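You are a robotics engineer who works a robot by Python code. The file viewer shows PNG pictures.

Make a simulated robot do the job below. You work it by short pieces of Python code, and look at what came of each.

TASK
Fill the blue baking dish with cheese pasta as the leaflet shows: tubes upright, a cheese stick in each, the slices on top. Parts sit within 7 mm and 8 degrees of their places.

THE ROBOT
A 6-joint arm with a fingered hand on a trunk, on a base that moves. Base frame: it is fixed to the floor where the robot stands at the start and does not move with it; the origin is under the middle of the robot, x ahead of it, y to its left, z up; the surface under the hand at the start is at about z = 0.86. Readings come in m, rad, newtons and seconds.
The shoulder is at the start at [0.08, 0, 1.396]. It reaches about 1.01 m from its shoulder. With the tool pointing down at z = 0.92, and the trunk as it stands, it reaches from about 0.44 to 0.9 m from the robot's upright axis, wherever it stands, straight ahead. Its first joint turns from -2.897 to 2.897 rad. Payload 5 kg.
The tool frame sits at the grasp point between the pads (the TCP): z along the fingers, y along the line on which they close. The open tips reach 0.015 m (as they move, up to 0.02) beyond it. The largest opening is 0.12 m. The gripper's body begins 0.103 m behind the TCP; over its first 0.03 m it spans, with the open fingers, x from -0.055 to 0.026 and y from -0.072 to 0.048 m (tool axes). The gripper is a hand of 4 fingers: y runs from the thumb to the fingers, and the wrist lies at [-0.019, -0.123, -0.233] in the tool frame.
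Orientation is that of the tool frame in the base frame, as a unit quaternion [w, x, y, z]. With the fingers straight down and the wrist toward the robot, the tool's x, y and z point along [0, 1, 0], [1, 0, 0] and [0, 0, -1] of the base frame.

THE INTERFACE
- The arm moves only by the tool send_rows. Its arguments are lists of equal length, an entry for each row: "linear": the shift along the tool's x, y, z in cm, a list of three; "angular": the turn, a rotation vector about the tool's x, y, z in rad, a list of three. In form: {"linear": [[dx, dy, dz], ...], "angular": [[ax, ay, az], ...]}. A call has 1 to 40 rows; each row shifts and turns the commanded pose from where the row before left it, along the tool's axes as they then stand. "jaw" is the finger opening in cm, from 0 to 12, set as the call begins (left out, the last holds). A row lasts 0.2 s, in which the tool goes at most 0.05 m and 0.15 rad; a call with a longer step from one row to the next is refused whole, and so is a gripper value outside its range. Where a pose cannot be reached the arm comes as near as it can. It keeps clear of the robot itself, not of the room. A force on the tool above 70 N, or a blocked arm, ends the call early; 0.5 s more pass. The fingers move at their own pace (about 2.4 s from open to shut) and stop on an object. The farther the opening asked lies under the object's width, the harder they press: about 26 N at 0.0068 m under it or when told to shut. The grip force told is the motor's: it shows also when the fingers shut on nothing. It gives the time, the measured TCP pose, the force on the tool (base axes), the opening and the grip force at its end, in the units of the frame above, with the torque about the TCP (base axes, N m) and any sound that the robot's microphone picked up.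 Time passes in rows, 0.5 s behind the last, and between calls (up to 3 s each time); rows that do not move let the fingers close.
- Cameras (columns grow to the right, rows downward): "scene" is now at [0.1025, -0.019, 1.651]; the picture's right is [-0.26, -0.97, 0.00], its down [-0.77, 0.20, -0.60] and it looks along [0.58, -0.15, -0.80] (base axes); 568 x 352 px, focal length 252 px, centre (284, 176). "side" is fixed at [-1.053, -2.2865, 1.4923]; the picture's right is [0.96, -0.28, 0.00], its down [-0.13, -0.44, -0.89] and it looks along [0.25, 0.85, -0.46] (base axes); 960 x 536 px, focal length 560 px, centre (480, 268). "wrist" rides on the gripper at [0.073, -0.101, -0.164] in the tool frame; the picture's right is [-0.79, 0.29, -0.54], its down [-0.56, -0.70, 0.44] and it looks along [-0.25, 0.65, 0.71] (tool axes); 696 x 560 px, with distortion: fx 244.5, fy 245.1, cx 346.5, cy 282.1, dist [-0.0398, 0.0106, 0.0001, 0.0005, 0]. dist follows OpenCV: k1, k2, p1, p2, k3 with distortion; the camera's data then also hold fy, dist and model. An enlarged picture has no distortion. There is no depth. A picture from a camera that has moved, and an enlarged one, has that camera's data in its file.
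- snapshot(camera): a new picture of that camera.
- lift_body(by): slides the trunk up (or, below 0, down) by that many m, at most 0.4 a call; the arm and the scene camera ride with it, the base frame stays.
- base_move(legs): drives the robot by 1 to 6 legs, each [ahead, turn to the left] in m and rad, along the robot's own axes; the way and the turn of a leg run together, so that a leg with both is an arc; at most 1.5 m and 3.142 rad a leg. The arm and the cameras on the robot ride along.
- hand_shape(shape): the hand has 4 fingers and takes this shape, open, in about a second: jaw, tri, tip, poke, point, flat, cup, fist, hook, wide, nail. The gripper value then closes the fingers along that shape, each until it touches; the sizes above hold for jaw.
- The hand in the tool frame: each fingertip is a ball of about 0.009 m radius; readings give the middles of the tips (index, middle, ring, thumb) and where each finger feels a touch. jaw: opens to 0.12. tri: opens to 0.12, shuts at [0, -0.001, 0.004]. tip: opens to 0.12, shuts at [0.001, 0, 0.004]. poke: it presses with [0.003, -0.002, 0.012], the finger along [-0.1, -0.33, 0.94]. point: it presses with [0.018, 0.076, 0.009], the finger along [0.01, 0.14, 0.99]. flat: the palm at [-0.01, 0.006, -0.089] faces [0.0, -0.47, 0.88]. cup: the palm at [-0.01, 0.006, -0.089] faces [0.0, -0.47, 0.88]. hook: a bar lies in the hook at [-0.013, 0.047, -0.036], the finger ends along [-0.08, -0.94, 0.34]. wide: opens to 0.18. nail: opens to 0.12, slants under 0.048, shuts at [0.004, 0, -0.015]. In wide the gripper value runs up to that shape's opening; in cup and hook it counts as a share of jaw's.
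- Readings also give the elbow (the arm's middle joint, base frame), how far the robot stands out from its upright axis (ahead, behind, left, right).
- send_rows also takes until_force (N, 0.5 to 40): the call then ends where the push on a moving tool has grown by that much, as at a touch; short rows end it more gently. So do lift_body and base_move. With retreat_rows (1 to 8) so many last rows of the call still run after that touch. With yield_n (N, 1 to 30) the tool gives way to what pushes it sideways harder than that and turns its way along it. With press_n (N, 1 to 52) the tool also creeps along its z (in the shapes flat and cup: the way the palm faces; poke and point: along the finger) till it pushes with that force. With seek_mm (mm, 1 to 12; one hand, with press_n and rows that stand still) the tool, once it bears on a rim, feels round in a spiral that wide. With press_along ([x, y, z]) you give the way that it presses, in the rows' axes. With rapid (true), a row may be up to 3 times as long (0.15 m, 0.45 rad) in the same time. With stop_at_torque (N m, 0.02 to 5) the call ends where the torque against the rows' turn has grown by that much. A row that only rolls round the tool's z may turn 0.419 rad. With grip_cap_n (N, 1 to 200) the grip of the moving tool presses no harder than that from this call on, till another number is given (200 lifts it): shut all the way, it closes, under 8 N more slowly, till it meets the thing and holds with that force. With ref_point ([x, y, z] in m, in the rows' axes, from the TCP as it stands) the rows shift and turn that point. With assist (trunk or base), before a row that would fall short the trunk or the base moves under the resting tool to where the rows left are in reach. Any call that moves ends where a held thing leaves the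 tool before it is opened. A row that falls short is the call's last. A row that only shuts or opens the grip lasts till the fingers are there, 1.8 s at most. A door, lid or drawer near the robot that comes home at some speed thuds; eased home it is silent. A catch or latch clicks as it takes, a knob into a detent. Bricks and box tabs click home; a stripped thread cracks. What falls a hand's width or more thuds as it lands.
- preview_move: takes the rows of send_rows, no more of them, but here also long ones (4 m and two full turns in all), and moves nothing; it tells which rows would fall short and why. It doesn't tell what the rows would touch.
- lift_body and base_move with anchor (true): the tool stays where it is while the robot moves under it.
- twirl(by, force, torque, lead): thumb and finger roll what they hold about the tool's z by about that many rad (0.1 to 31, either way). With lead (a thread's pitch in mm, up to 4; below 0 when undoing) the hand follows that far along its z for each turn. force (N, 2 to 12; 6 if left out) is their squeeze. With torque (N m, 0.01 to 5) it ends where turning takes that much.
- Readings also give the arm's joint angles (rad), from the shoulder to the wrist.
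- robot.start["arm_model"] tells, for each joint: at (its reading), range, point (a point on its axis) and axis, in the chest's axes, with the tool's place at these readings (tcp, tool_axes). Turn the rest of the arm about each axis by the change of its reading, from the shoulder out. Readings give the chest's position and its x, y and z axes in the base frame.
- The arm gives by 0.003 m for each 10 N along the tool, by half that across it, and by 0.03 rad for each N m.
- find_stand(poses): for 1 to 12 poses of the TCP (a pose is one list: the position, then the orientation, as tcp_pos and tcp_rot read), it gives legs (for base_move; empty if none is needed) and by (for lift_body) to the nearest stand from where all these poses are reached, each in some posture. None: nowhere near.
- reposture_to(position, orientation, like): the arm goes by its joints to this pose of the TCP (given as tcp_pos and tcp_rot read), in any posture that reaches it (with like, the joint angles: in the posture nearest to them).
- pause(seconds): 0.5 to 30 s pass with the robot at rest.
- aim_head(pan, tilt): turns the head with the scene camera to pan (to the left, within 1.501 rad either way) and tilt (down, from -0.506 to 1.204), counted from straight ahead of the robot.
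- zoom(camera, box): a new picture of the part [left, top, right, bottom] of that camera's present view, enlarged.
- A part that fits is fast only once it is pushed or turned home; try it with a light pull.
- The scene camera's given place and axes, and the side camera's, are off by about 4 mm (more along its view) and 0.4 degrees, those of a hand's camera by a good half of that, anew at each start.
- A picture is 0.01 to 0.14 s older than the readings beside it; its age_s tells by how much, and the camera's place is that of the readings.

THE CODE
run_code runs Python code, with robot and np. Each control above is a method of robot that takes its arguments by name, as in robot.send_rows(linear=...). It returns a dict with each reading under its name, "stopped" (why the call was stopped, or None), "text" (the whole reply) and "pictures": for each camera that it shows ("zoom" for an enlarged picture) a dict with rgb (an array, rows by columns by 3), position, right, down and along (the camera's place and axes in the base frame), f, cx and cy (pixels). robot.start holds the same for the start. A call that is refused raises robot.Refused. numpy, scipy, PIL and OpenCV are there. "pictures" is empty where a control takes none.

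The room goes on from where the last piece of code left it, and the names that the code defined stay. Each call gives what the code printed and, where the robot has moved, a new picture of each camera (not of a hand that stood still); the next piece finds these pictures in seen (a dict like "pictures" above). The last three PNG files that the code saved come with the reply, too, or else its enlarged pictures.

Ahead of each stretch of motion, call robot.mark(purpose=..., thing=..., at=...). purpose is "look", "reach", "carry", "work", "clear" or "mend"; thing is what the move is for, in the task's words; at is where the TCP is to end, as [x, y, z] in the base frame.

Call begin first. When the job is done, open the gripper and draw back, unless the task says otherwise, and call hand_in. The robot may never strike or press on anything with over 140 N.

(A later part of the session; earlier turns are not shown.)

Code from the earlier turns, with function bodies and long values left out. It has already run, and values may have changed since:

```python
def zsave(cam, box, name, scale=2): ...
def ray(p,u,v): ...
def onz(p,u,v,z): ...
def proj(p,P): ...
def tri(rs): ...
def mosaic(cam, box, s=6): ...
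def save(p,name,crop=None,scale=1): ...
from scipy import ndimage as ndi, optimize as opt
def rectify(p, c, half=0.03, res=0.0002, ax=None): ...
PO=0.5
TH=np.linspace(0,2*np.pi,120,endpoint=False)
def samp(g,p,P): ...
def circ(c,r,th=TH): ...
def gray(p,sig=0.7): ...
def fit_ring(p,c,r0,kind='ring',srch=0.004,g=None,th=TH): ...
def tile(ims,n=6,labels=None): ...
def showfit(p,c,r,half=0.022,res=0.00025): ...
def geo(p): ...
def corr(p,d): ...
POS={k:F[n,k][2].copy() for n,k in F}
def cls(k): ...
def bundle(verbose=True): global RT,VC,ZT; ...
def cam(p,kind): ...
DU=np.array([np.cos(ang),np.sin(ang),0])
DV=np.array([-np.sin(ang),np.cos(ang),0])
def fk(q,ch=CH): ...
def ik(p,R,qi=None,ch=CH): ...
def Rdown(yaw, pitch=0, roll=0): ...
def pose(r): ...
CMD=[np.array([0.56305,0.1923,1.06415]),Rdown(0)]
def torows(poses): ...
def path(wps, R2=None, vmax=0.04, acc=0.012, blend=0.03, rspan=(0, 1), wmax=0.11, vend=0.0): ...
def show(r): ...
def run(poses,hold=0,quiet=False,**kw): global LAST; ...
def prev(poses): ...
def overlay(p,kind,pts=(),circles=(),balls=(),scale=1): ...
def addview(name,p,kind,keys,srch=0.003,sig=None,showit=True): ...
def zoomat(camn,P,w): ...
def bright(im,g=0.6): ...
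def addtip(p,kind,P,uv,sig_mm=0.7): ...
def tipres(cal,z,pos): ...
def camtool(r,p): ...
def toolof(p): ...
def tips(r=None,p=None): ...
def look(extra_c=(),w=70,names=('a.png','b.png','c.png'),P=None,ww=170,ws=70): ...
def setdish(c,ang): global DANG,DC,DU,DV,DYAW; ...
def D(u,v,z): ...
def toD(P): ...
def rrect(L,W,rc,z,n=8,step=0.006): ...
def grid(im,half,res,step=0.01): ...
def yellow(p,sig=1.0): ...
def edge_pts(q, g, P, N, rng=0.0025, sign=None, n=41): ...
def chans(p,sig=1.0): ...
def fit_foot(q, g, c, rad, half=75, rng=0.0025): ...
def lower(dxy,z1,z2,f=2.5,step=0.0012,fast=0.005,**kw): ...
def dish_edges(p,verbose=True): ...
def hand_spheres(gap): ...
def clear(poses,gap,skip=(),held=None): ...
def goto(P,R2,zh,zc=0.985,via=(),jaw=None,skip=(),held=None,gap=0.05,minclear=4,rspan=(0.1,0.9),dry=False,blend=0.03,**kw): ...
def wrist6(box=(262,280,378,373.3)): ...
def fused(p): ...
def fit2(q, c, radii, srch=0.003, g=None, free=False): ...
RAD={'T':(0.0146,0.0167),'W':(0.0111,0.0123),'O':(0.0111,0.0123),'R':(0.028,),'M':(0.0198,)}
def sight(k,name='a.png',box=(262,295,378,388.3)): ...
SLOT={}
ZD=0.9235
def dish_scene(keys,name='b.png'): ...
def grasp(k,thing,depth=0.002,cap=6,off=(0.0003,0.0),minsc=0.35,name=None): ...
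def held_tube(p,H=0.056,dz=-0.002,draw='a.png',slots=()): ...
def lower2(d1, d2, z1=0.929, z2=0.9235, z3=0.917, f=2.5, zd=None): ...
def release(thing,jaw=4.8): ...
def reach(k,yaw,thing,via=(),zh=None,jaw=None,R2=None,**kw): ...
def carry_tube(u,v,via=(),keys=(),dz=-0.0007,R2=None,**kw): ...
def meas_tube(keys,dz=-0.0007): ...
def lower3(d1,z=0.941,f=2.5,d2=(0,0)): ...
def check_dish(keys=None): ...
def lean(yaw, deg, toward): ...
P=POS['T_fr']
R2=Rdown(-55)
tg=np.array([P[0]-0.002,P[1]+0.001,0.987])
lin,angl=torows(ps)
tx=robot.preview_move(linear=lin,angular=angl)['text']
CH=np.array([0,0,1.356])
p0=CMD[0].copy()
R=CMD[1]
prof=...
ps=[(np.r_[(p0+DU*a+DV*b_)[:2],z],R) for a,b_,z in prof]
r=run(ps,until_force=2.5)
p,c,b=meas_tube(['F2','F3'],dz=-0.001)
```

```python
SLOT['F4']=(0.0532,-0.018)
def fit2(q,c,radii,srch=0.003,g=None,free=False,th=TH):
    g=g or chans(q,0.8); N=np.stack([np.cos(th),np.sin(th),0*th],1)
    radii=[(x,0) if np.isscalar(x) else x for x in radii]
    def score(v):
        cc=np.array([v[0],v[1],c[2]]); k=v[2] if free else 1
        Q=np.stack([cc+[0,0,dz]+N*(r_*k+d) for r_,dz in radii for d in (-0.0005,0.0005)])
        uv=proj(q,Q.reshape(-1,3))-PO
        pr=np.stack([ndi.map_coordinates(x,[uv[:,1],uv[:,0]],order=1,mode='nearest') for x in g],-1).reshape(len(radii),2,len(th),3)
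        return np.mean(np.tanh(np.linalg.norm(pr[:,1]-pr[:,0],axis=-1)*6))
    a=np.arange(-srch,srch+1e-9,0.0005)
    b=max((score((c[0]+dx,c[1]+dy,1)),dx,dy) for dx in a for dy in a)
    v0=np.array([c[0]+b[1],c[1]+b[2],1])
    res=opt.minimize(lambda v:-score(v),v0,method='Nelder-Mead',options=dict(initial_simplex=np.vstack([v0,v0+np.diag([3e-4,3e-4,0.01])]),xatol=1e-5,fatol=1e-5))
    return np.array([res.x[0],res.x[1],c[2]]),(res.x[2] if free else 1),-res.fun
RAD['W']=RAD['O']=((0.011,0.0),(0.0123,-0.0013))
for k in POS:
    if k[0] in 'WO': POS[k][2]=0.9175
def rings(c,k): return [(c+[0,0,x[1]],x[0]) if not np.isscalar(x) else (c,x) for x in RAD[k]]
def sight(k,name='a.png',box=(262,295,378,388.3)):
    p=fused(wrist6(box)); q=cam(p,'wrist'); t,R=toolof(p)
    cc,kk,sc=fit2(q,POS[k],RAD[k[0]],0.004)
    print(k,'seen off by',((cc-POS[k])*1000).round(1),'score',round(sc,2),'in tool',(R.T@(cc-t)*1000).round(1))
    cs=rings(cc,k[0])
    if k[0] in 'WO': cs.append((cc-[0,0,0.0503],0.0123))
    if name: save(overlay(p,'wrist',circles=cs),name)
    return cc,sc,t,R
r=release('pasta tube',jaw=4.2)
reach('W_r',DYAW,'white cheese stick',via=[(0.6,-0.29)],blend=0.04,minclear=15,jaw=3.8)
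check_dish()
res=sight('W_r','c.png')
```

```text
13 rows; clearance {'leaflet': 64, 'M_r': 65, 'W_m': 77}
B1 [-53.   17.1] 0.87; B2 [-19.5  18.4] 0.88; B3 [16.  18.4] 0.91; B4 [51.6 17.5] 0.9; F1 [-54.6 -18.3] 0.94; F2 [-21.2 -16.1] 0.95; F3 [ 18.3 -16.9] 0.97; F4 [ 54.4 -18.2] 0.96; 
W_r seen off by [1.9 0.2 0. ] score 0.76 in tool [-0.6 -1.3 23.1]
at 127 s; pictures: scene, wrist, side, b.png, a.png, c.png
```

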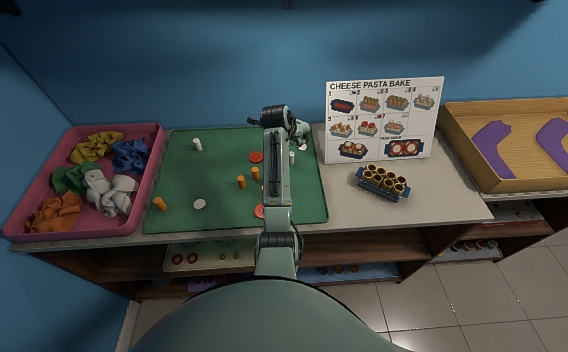

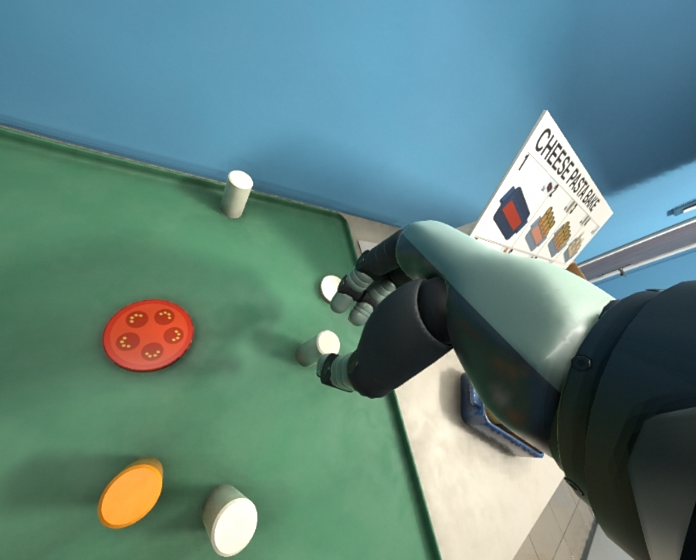

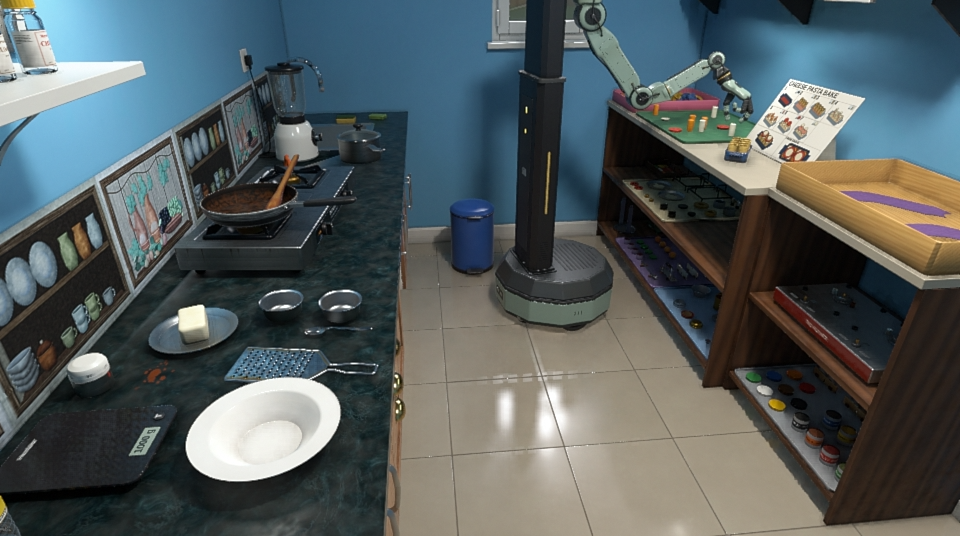

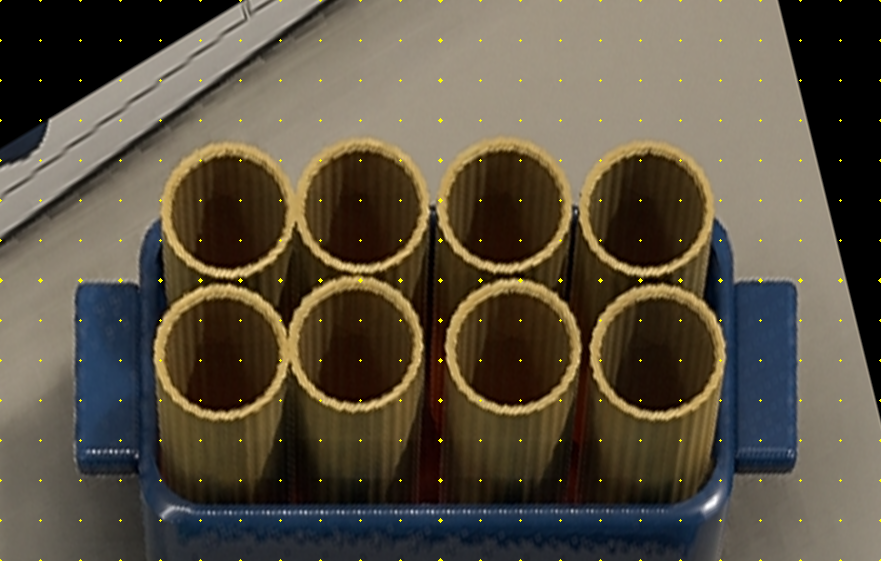

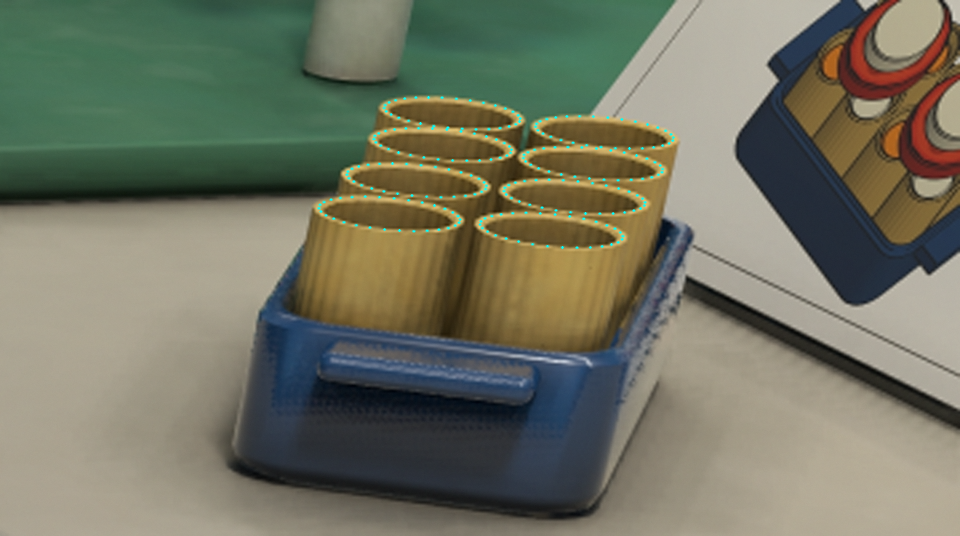

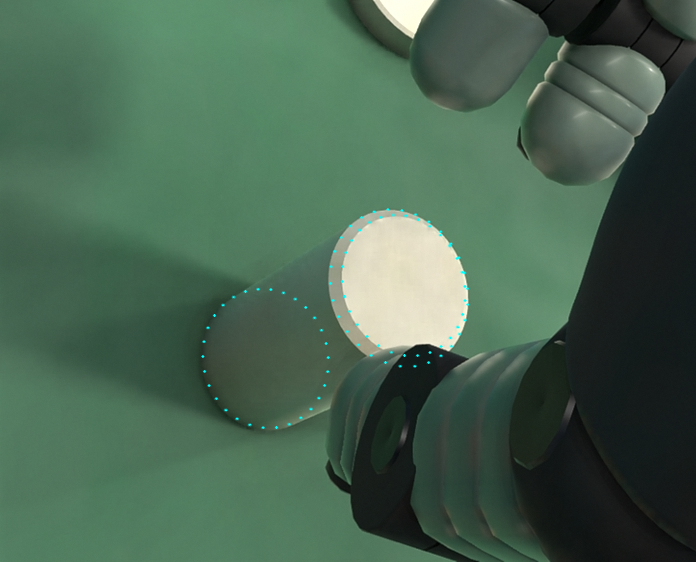

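```python
HS=0.0505
def meas_stick(slot,refs,Rrel=None,dz=-0.0015,side=True):
    p=fused(mosaic('wrist',[235,260,405,430],s=5)); q=cam(p,'wrist'); t,R=toolof(p); g=chans(p,0.8)
    c,kk,sc=fit2(q,t+np.array([0,0,-dz]),RAD['W'],0.0035,g)
    b,e=fit_foot(q,g,c-[0,0,HS],0.0123,rng=0.003)
    cs=rings(c,'W')+[(b,0.0123)]; offs=[]
    for k in refs:
        cc,kk,s_=fit2(q,D(*SLOT[k],ZD),RAD['T'],0.0025,g); cs.append((cc,RT)); o=toD(cc)[:2]-SLOT[k]
        print(k,(o*1000).round(1),round(s_,2),end='; ')
        if s_>0.6: offs.append(o)
    off=np.mean(offs,0) if offs else np.zeros(2)
    ft=toD(b)[:2]-off-SLOT[slot]; tp_=toD(c)[:2]-off-SLOT[slot]
    print('\nfrom the bore: foot',(ft*1000).round(1),'top',(tp_*1000).round(1),'foot z',round(b[2],4),'fit',round(sc,2),round(e,2),'in tool',(R.T@(c-t)*1000).round(1))
    cs.append((D(*(SLOT[slot]+off),ZD),0.0146))
    save(overlay(p,'wrist',circles=cs),'a.png')
    if side:
        o3=DU*off[0]+DV*off[1]
        zd=zoomat('side',(c+D(0,0,0.9))/2,60); save(overlay(zd,'side',circles=[(c-o3,0.011),(b-o3,0.0123),(D(*SLOT[slot],ZD),RT)]),'b.png')
    return ft,tp_
def carry_stick(slot,thing,refs,via=(),R2=None,pre=(0,-0.0008),zh=0.9835,**kw):
    u,v=SLOT[slot]+np.array(pre); tg=D(u,v,0.99); robot.mark(purpose='carry',thing=thing,at=D(u,v,0.941).tolist())
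    r=goto(tg,Rdown(DYAW) if R2 is None else R2,zh,zc=1.005,held=(0.0125,0.04),gap=0.02,via=via,**kw); show(r)
    return meas_stick(slot,refs)
grasp('W_r','white cheese stick',depth=0.0015,off=(0,0.0003))
ft,tp_=carry_stick('B1','white cheese stick',['F1','B1'],via=[(0.63,-0.3)],blend=0.04,minclear=10)
```

```text
W_r seen off by [1.9 0.2 0. ] score 0.76 in tool [-0.6 -1.3 23.1]
t 130.1 stop None tcp [ 0.7198 -0.2048  0.9166] err mm [ 3.2 -1.7 -0.3] deg [ 0.15 -0.06 -0.25] F [-0.5, 0.3, 0.0] gap 0.0196 grip 5.9 chest 1.3558
    mean force: [0.1, -0.09, 0.19]
    fingertips: [[0.0116, 0.0192, 0.0054], [-0.0111, 0.0177, 0.0045], [-0.0333, -0.0085, -0.0713], [-0.0009, -0.0179, 0.0031]]
    touch: [[0.0073, 0.012, 0.0035], [-0.0069, 0.0116, 0.0034], -, [0.001, -0.0099, 0.0031]]
    joints allow a turn about the tool's z of: [1.571, -2.094]
12 rows; clearance {'M_r': 53, 'leaflet': 70, 'W_m': 80}
t 133.0 stop None tcp [ 0.5791 -0.4622  0.9835] err mm [2.  0.1 0. ] deg [ 0.26 -0.02 -0.25] F [-1.0, -0.4, -0.4] gap 0.0172 grip 6.1 chest 1.3558
    fingertips: [[0.0108, 0.0175, 0.0054], [-0.0111, 0.0177, 0.0045], [-0.0335, -0.0054, -0.0784], [0.0011, -0.0185, 0.0039]]
    touch: [[0.0072, 0.0127, 0.0053], [-0.0072, 0.0118, 0.0053], -, [0.0013, -0.01, 0.0045]]
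    joints allow a turn about the tool's z of: [1.571, -1.745]
F1 [-0.8  0.5] 0.95; B1 [-0.6  0.9] 0.63; 
from the bore: foot [-1.   0.1] top [-1.1  1.4] foot z 0.9345 fit 0.53 0.06 in tool [ 1.2  1.1 -1.5]
at 133 s; pictures: scene, wrist, side, a.png, b.png
```

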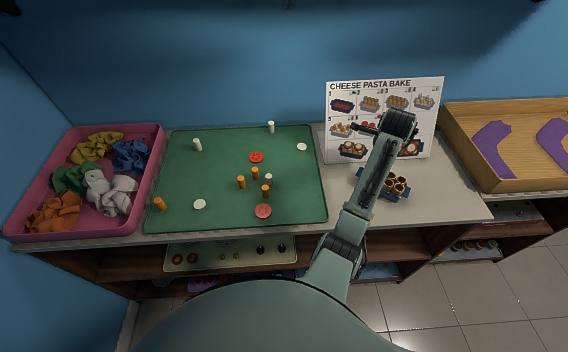

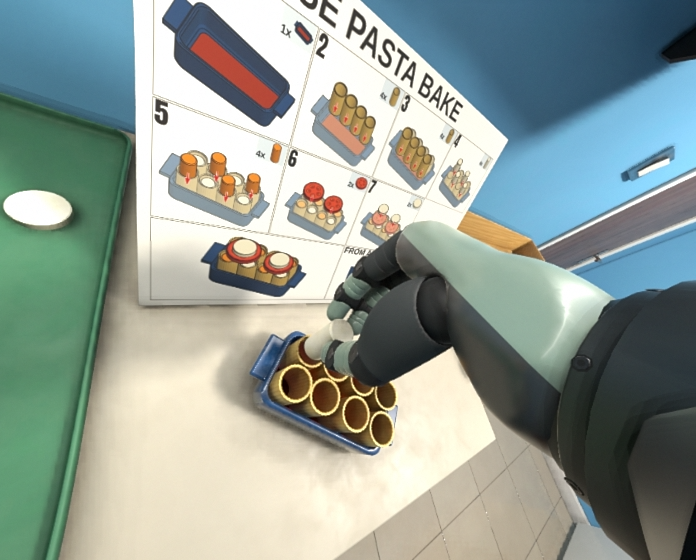

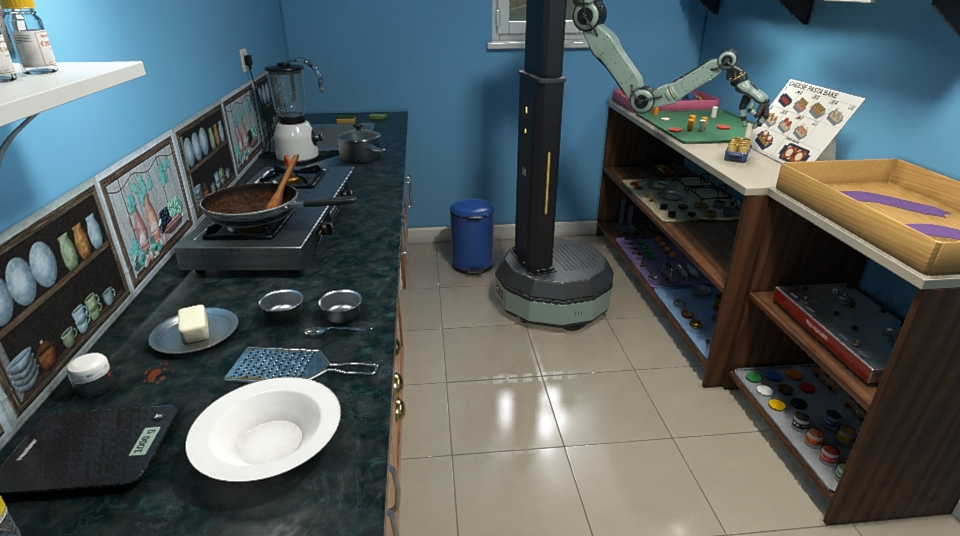

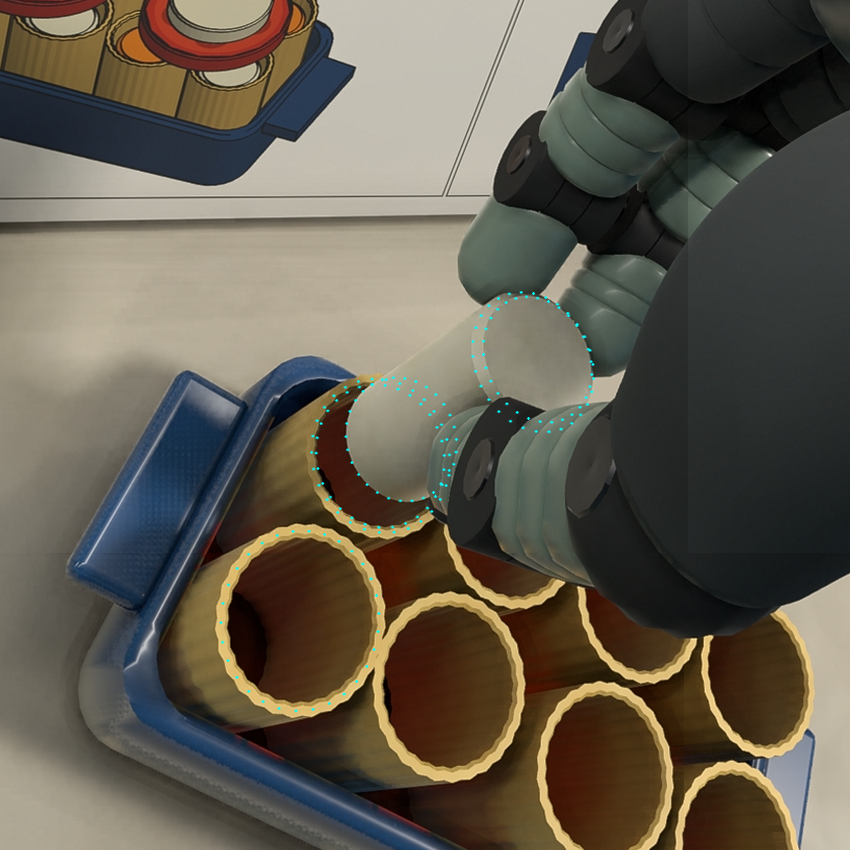

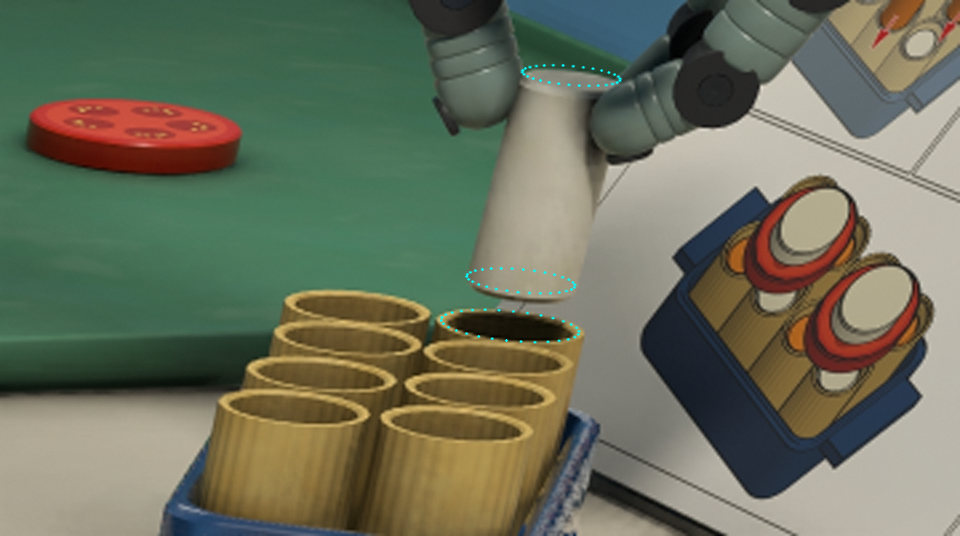

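```python
r=lower3((0.0004,-0.001),z=0.9408)
zd=zoomat('side',D(0,0,0.92),60); save(zd,'b.png'); save(wrist6((270,275,386,368.3)),'a.png')
P=POS['W_m']
for y in (-60,-70,-80,-90):
    R2=Rdown(y); print(y,clear([(P+[0,0,0.05],R2),(P-[0,0,0.002],R2)],0.038,skip=('W_m',)),[(round(ik(P+[0,0,dz],R2,ch=CH)[1],4),ik(P+[0,0,dz],R2,ch=CH)[0][5].round(2)) for dz in (0,0.085)])
for y in (0,10,-10,20):
    R2=Rdown(y); print(y,clear([(P+[0,0,0.05],R2),(P-[0,0,0.002],R2)],0.038,skip=('W_m',)))
```

```text
t 135.3 stop None tcp [ 0.578  -0.4626  0.9398] err mm [ 1.9 -0.7 -1. ] deg [ 0.26 -0.02 -0.25] F [-0.1, 0.1, 0.1] gap 0.0172 grip 6.1 chest 1.3558
    fingertips: [[0.0108, 0.0175, 0.0054], [-0.0111, 0.0177, 0.0045], [-0.0335, -0.0054, -0.0784], [0.0011, -0.0185, 0.0039]]
    touch: [[0.0067, 0.0121, 0.0053], [-0.0074, 0.012, 0.0043], -, [0.0011, -0.0099, 0.0041]]
    joints allow a turn about the tool's z of: [1.92, -1.745]
-60 {'O_f': 7, 'O_b': 35, 'O_l': 51} [(np.float64(0.0), np.float64(-1.78)), (np.float64(0.0), np.float64(-1.96))]
-70 {'O_f': 12, 'O_b': 30, 'O_l': 46} [(np.float64(0.0), np.float64(-1.85)), (np.float64(0.0031), np.float64(-2.01))]
-80 {'O_f': 17, 'O_b': 25, 'O_l': 43} [(np.float64(0.0), np.float64(-1.93)), (np.float64(0.017), np.float64(-2.01))]
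-90 {'O_b': 19, 'O_f': 22, 'O_l': 41} [(np.float64(0.0), np.float64(-2.01)), (np.float64(0.0327), np.float64(-2.01))]
0 {'O_f': 3, 'O_b': 7, 'R_f': 62}
10 {'O_b': 1, 'O_f': 8, 'O_l': 58}
-10 {'O_f': -1, 'O_b': 14, 'R_f': 60}
20 {'O_b': -4, 'O_f': 13, 'O_l': 51}
at 135 s; pictures: scene, wrist, side, b.png, a.png
```

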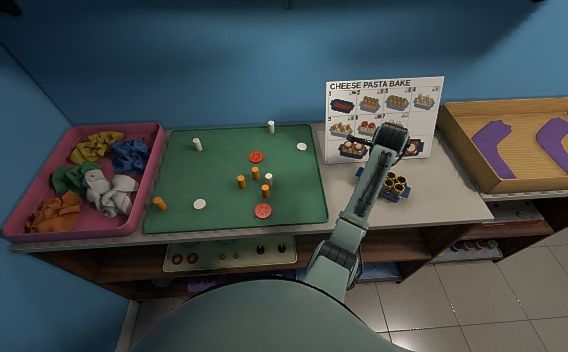

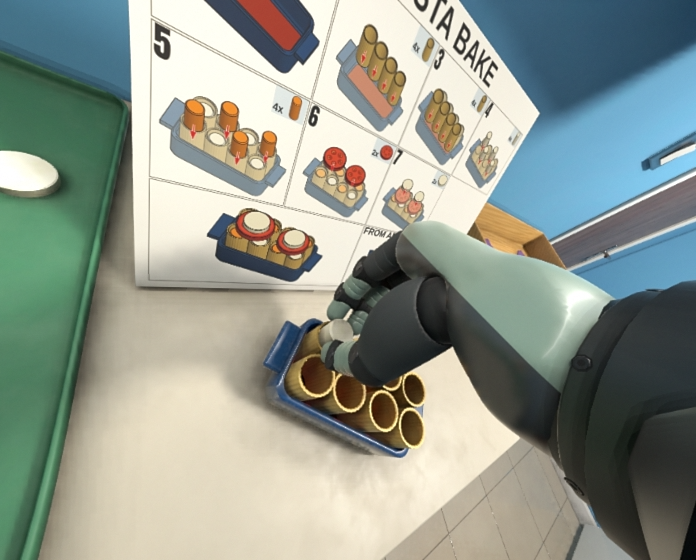

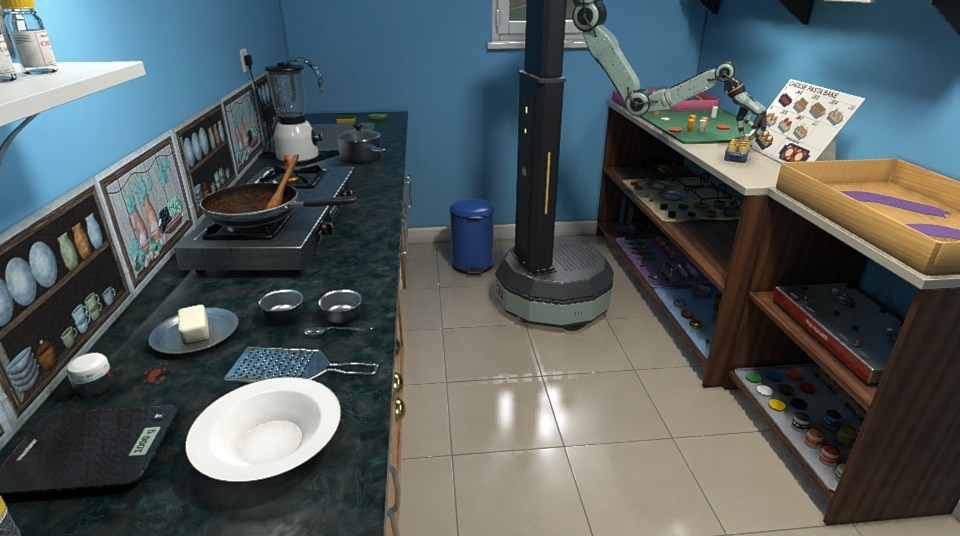

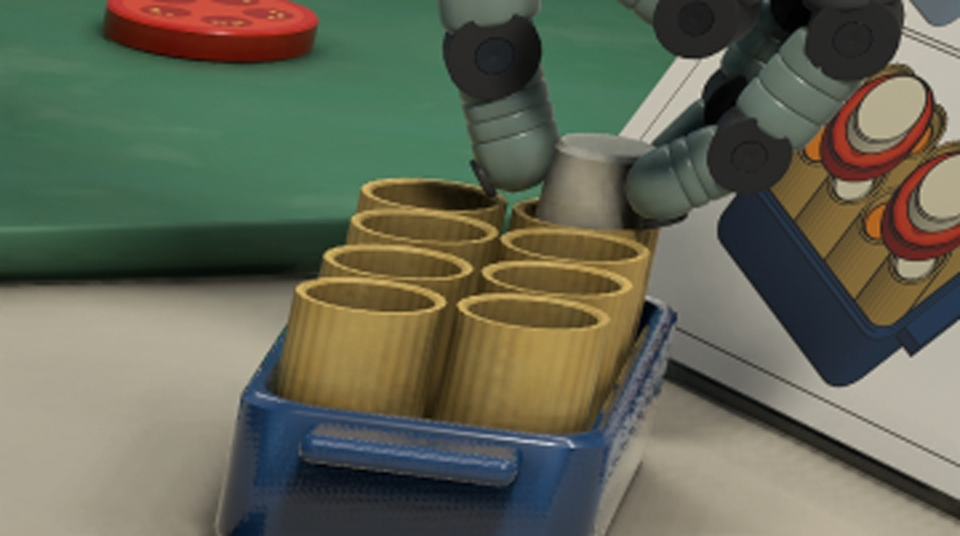

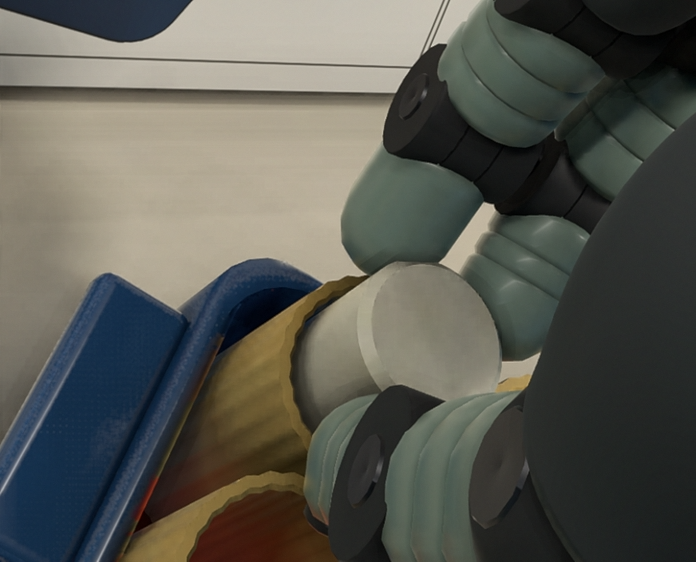

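```python
r=release('white cheese stick',jaw=3.8)
reach('W_m',-66,'white cheese stick',zc=0.975,minclear=8)
check_dish()
res=sight('W_m','c.png')
```

```text
12 rows; clearance {'O_f': 18, 'O_b': 38, 'O_l': 52}
B1 [-53.   17.2] 0.8; B2 [-19.4  18.4] 0.88; B3 [16.1 18.4] 0.91; B4 [51.6 17.6] 0.9; F1 [-54.6 -18.3] 0.94; F2 [-21.1 -16.2] 0.95; F3 [ 18.3 -16.9] 0.97; F4 [ 54.5 -18.2] 0.95; 
W_m seen off by [ 0.3 -1.2  0. ] score 0.71 in tool [-2.6  0.7 23.5]
at 140 s; pictures: scene, wrist, side, b.png, a.png, c.png
```

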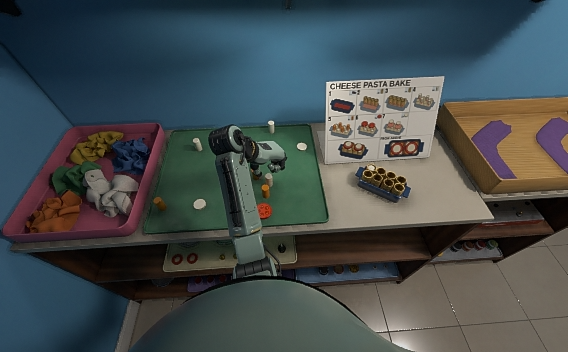

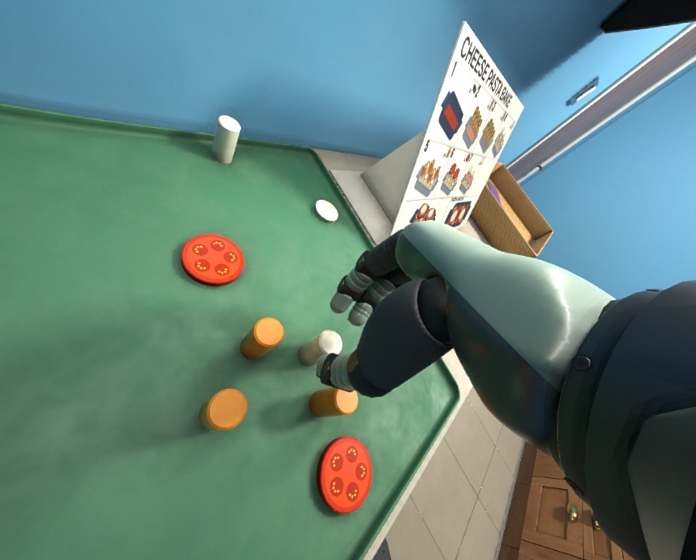

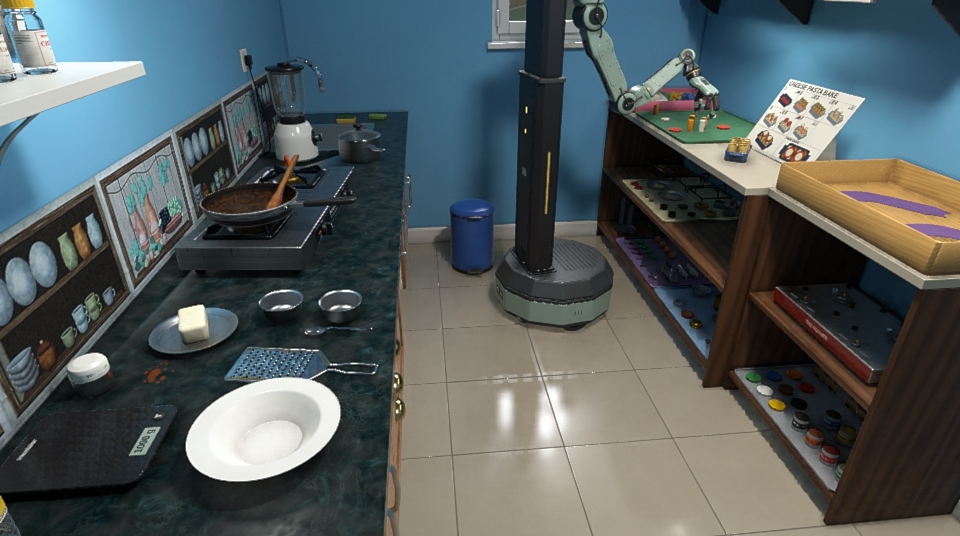

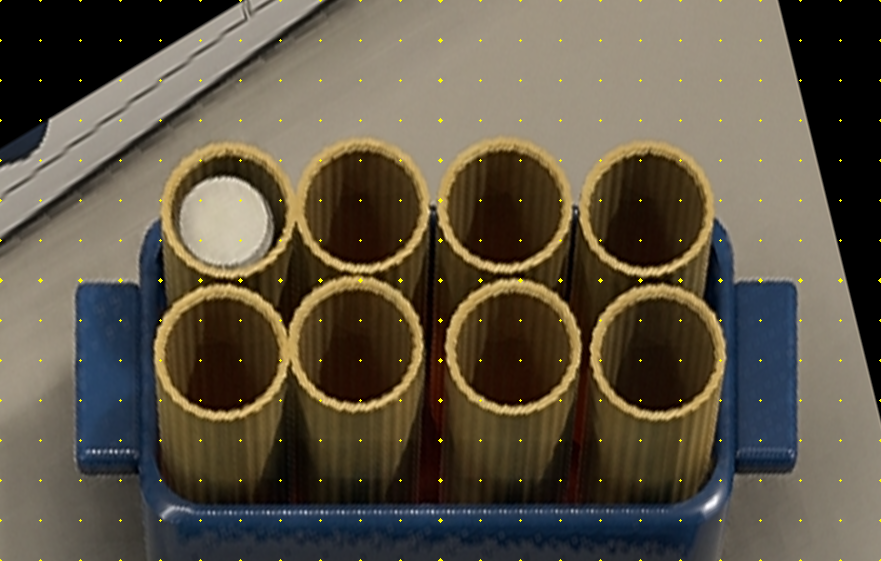

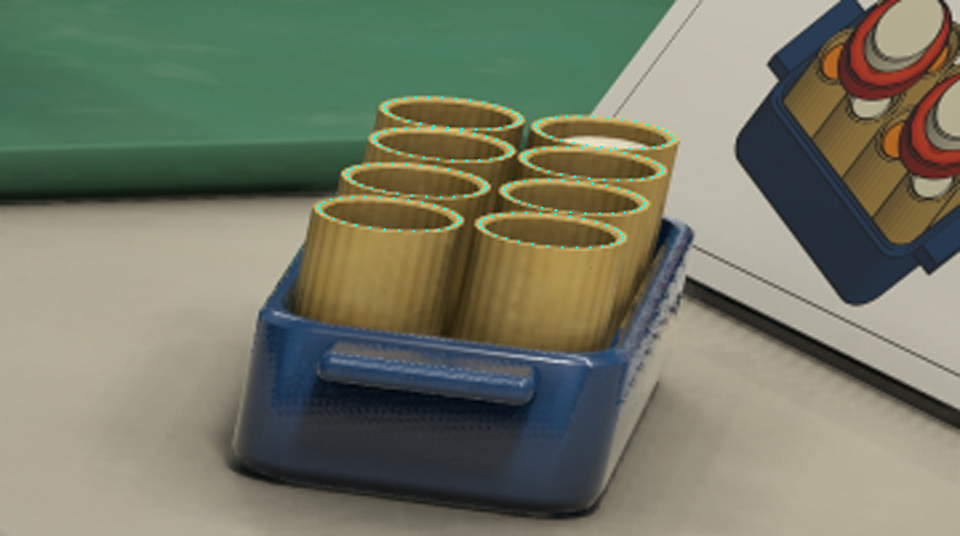

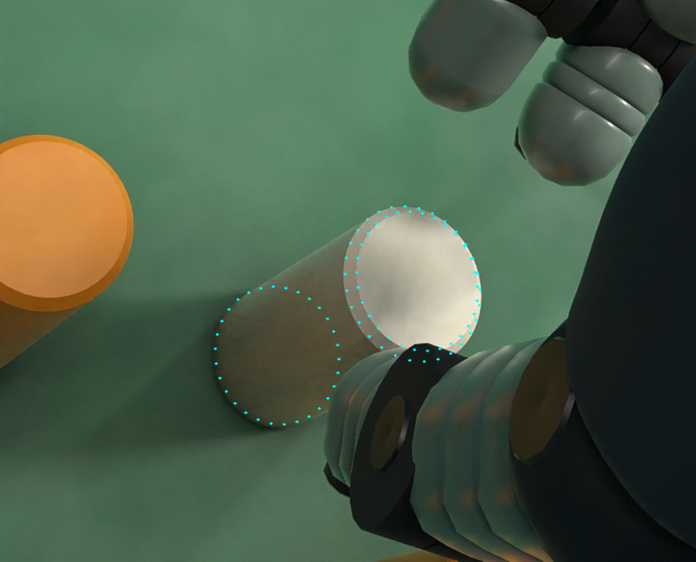

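```python
grasp('W_m','white cheese stick',depth=0.0015,off=(0,0.0003))
ft,tp_=carry_stick('B3','white cheese stick',['F2','F3','B2'],minclear=6,rspan=(0.12,0.7),pre=(0.0005,-0.0012))
```

```text
W_m seen off by [ 0.3 -1.2  0. ] score 0.71 in tool [-2.7  0.7 23.5]
t 142.0 stop None tcp [ 0.6365 -0.1008  0.9166] err mm [2.6 0.9 0.1] deg [-0.09 -0.14 -0.35] F [-0.8, -0.3, 0.6] gap 0.0174 grip 6.5 chest 1.3558
    mean force: [0.16, -0.23, -0.11]
    fingertips: [[0.0109, 0.0172, 0.0053], [-0.0114, 0.0178, 0.0055], [-0.0325, -0.0083, -0.0675], [0.0002, -0.0184, 0.0032]]
    touch: [[0.008, 0.0125, 0.0038], [-0.0061, 0.0123, 0.0038], -, [0.0012, -0.0108, 0.0038]]
    joints allow a turn about the tool's z of: [0.349, -2.443]
15 rows; clearance {'O_f': 11, 'O_b': 34, 'O_l': 56}
t 145.5 stop None tcp [ 0.5308 -0.5121  0.9821] err mm [ 3.  -0.6 -1.4] deg [ 0.17  0.19 -0.14] F [-0.3, 0.0, -0.1] gap 0.0154 grip 5.3 chest 1.3558
    fingertips: [[0.0109, 0.0172, 0.0053], [-0.0113, 0.0169, 0.0049], [-0.0331, -0.0051, -0.0785], [0.0003, -0.0185, 0.0039]]
    touch: [[0.0076, 0.0114, 0.0046], [-0.0063, 0.0121, 0.0054], -, [0.0014, -0.0109, 0.0031]]
    joints allow a turn about the tool's z of: [1.745, -1.745]
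F2 [-0.5 -0.1] 0.95; F3 [-0.7 -0.2] 0.98; B2 [-0.7 -0.3] 0.93; 
from the bore: foot [-0.4  0.1] top [-1.1  3. ] foot z 0.9338 fit 0.56 0.08 in tool [ 1.2  1.5 -1.5]
at 145 s; pictures: scene, wrist, side, a.png, b.png
```

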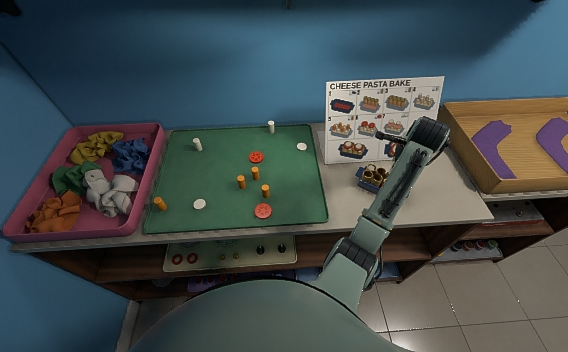

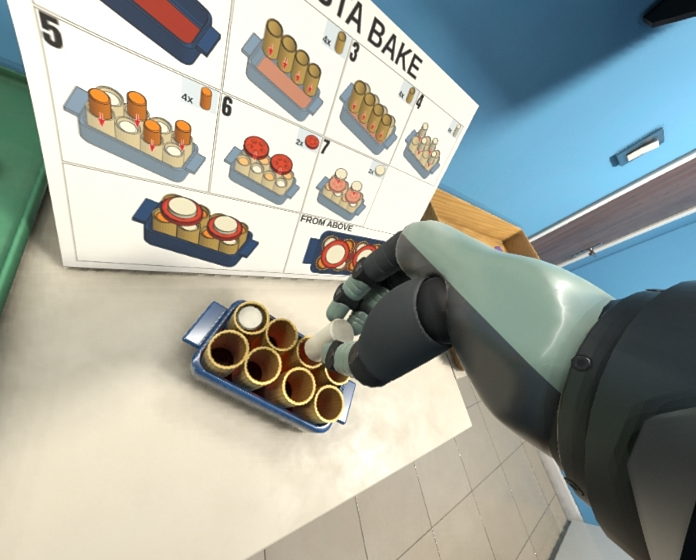

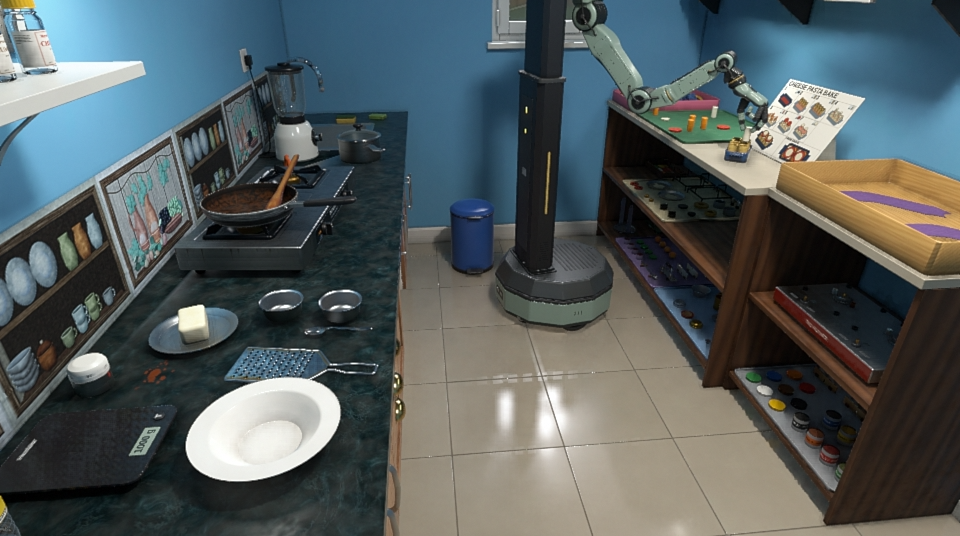

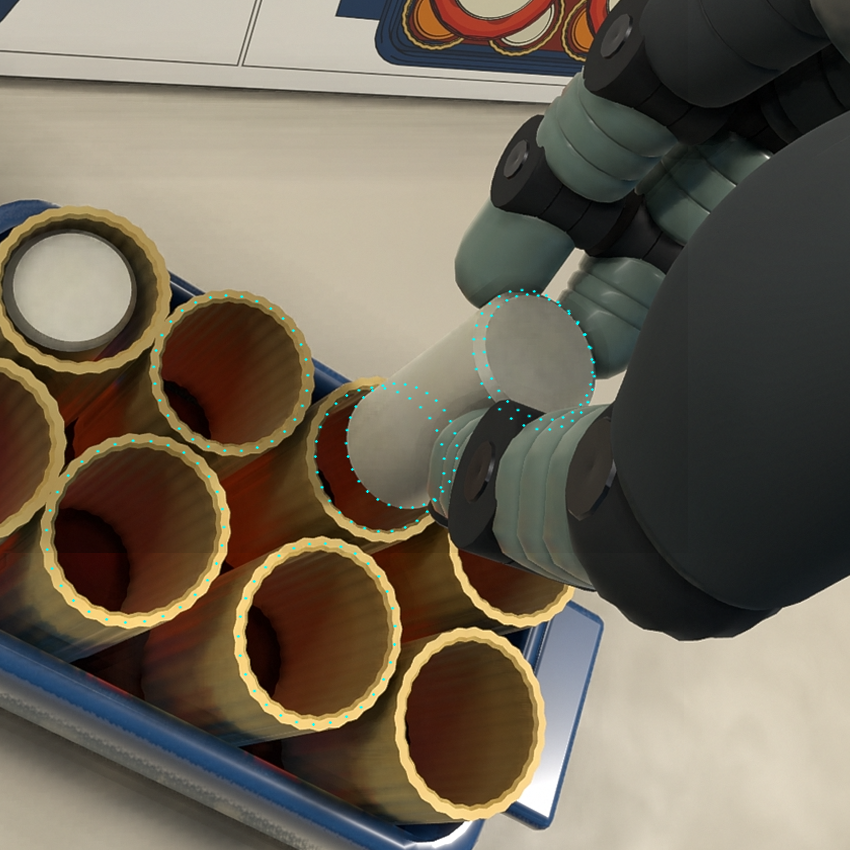

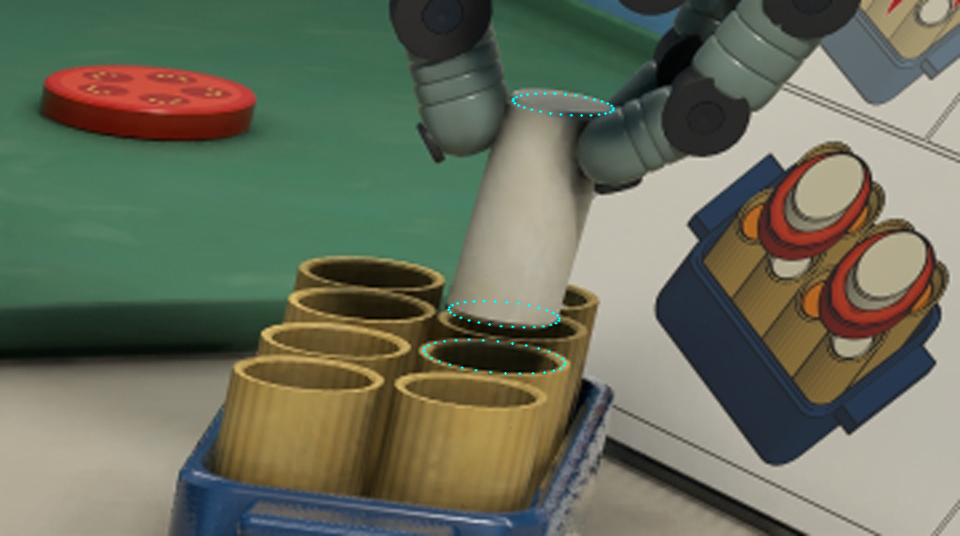

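```python
r=lower3((0.0003,-0.0006),z=0.9408,d2=(0,-0.0009))
def peek():
    zd=zoomat('side',D(0,0,0.92),60); save(zd,'b.png'); save(wrist6((270,275,386,368.3)),'a.png')
peek()
# the far white stick near the wall: search a hand orientation with room
P=POS['W_f']; out=[]
for y in (-10,-30,-50,-60,-70,-80,-90):
    for ln in (10,15,20,25,30,35):
        R2=lean(y,ln,169.6); c=clear([(P+[0,0,0.03],R2),(P-[0,0,0.003],R2)],0.036,skip=('W_f',)); q_,e=ik(P,R2,ch=CH)
        print(y,ln,c.get('wall'),round(e,4),end=' | ')
    print()
```

```text
t 147.8 stop None tcp [ 0.5288 -0.5107  0.941 ] err mm [ 2.2 -0.1  0.2] deg [ 0.17  0.19 -0.14] F [-0.4, 0.1, -0.6] gap 0.0154 grip 5.8 chest 1.3558
    fingertips: [[0.0109, 0.0172, 0.0053], [-0.0113, 0.0169, 0.0049], [-0.0331, -0.0051, -0.0785], [0.0003, -0.0185, 0.0039]]
    touch: [[0.0077, 0.0122, 0.0049], [-0.0064, 0.0115, 0.0044], -, [0.0014, -0.011, 0.0045]]
    joints allow a turn about the tool's z of: [2.094, -1.571]
-10 10 -13 0.0 | -10 15 -9 0.0 | -10 20 -4 0.0 | -10 25 1 0.0 | -10 30 3 0.0 | -10 35 5 0.0 | 
-30 10 -13 0.0 | -30 15 -9 0.0 | -30 20 -4 0.0 | -30 25 -1 0.0 | -30 30 2 0.0 | -30 35 5 0.0 | 
-50 10 -7 0.0 | -50 15 -3 0.0 | -50 20 1 0.0 | -50 25 3 0.0 | -50 30 5 0.0 | -50 35 8 0.0 | 
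-60 10 -2 0.0 | -60 15 2 0.0 | -60 20 5 0.0 | -60 25 7 0.0 | -60 30 9 0.0 | -60 35 11 0.0 | 
-70 10 5 0.0089 | -70 15 8 0.0 | -70 20 10 0.0 | -70 25 11 0.0 | -70 30 13 0.0 | -70 35 15 0.0 | 
-80 10 13 0.0204 | -80 15 14 0.0105 | -80 20 15 0.0012 | -80 25 17 0.0 | -80 30 18 0.0 | -80 35 20 0.0 | 
-90 10 -2 0.0324 | -90 15 14 0.0222 | -90 20 21 0.0126 | -90 25 22 0.0038 | -90 30 22 0.0 | -90 35 23 0.0 |
at 148 s; pictures: scene, wrist, side, b.png, a.png
```

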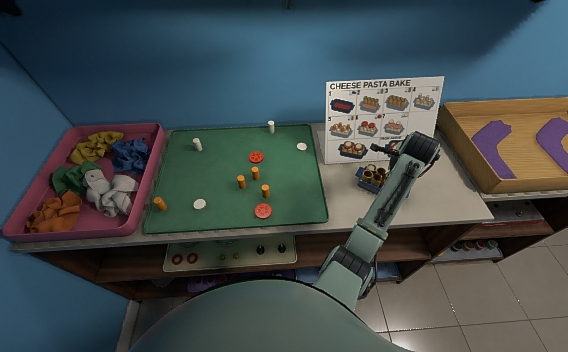

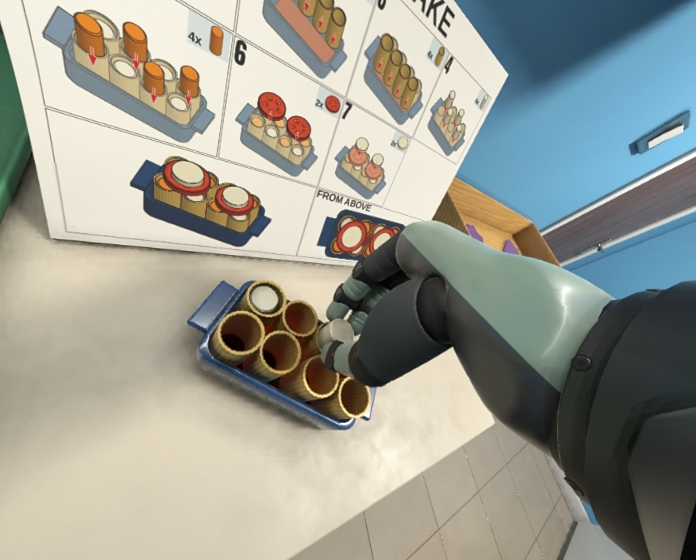

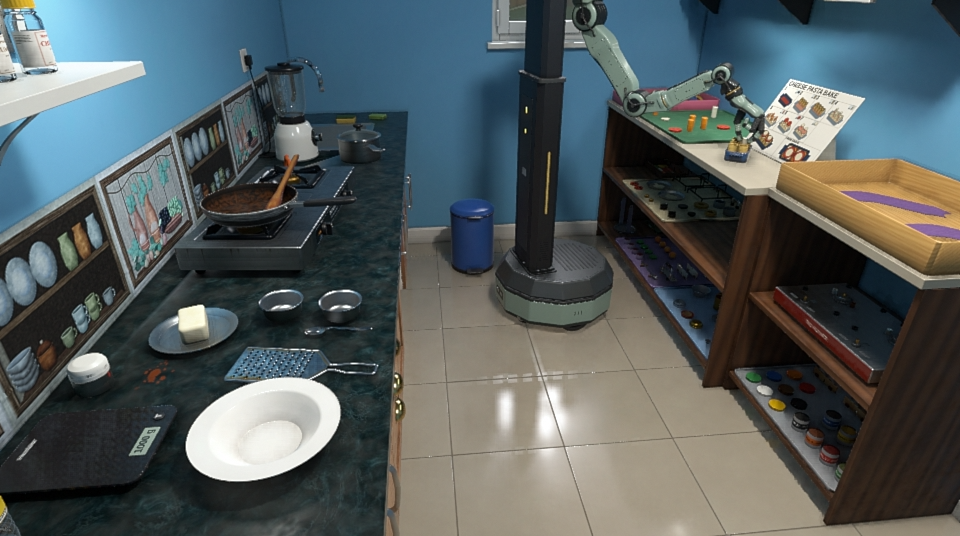

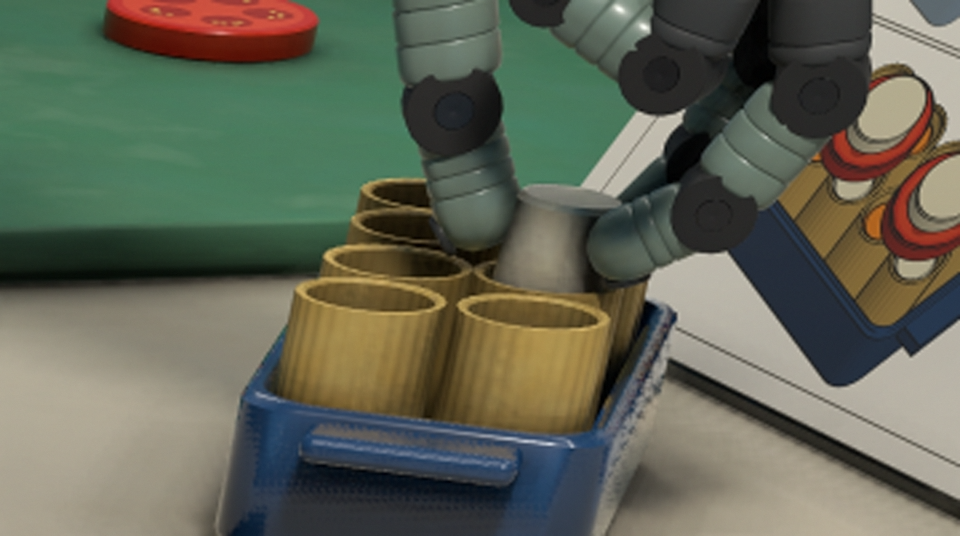

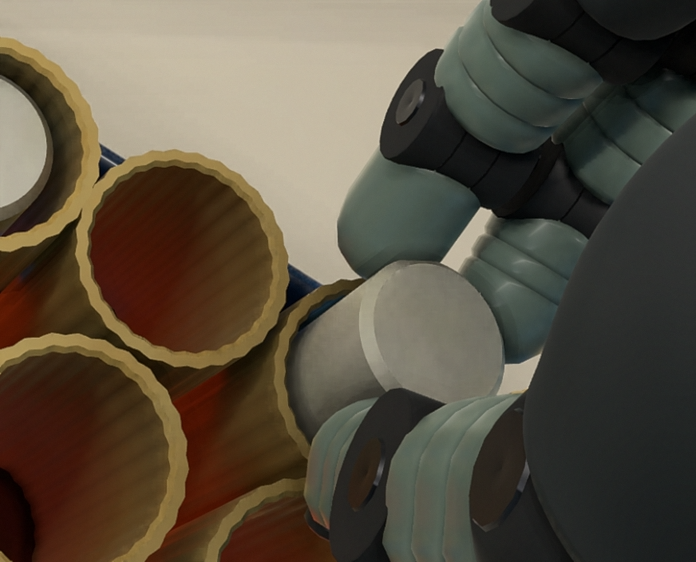

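```python
r=release('white cheese stick',jaw=3.8)
reach('W_l',-12,'white cheese stick',zc=0.975,via=[(0.62,-0.27)],blend=0.045,minclear=15)
check_dish(); import shutil; shutil.copy('b.png','c.png')
res=sight('W_l','a.png')
```

```text
20 rows; clearance {'O_b': 47, 'wall': 58, 'leaflet': 69}
B1 [-53.1  17. ] 0.81; B2 [-19.5  18.2] 0.88; B3 [15.4 16.4] 0.83; B4 [51.6 17.4] 0.9; F1 [-54.7 -18.4] 0.94; F2 [-21.1 -16.3] 0.95; F3 [ 18.3 -17.1] 0.95; F4 [ 54.4 -18.4] 0.95; 
W_l seen off by [0.5 0.8 0. ] score 0.79 in tool [ 1.  -1.2 22.8]
at 154 s; pictures: scene, wrist, side, b.png, c.png, a.png
```

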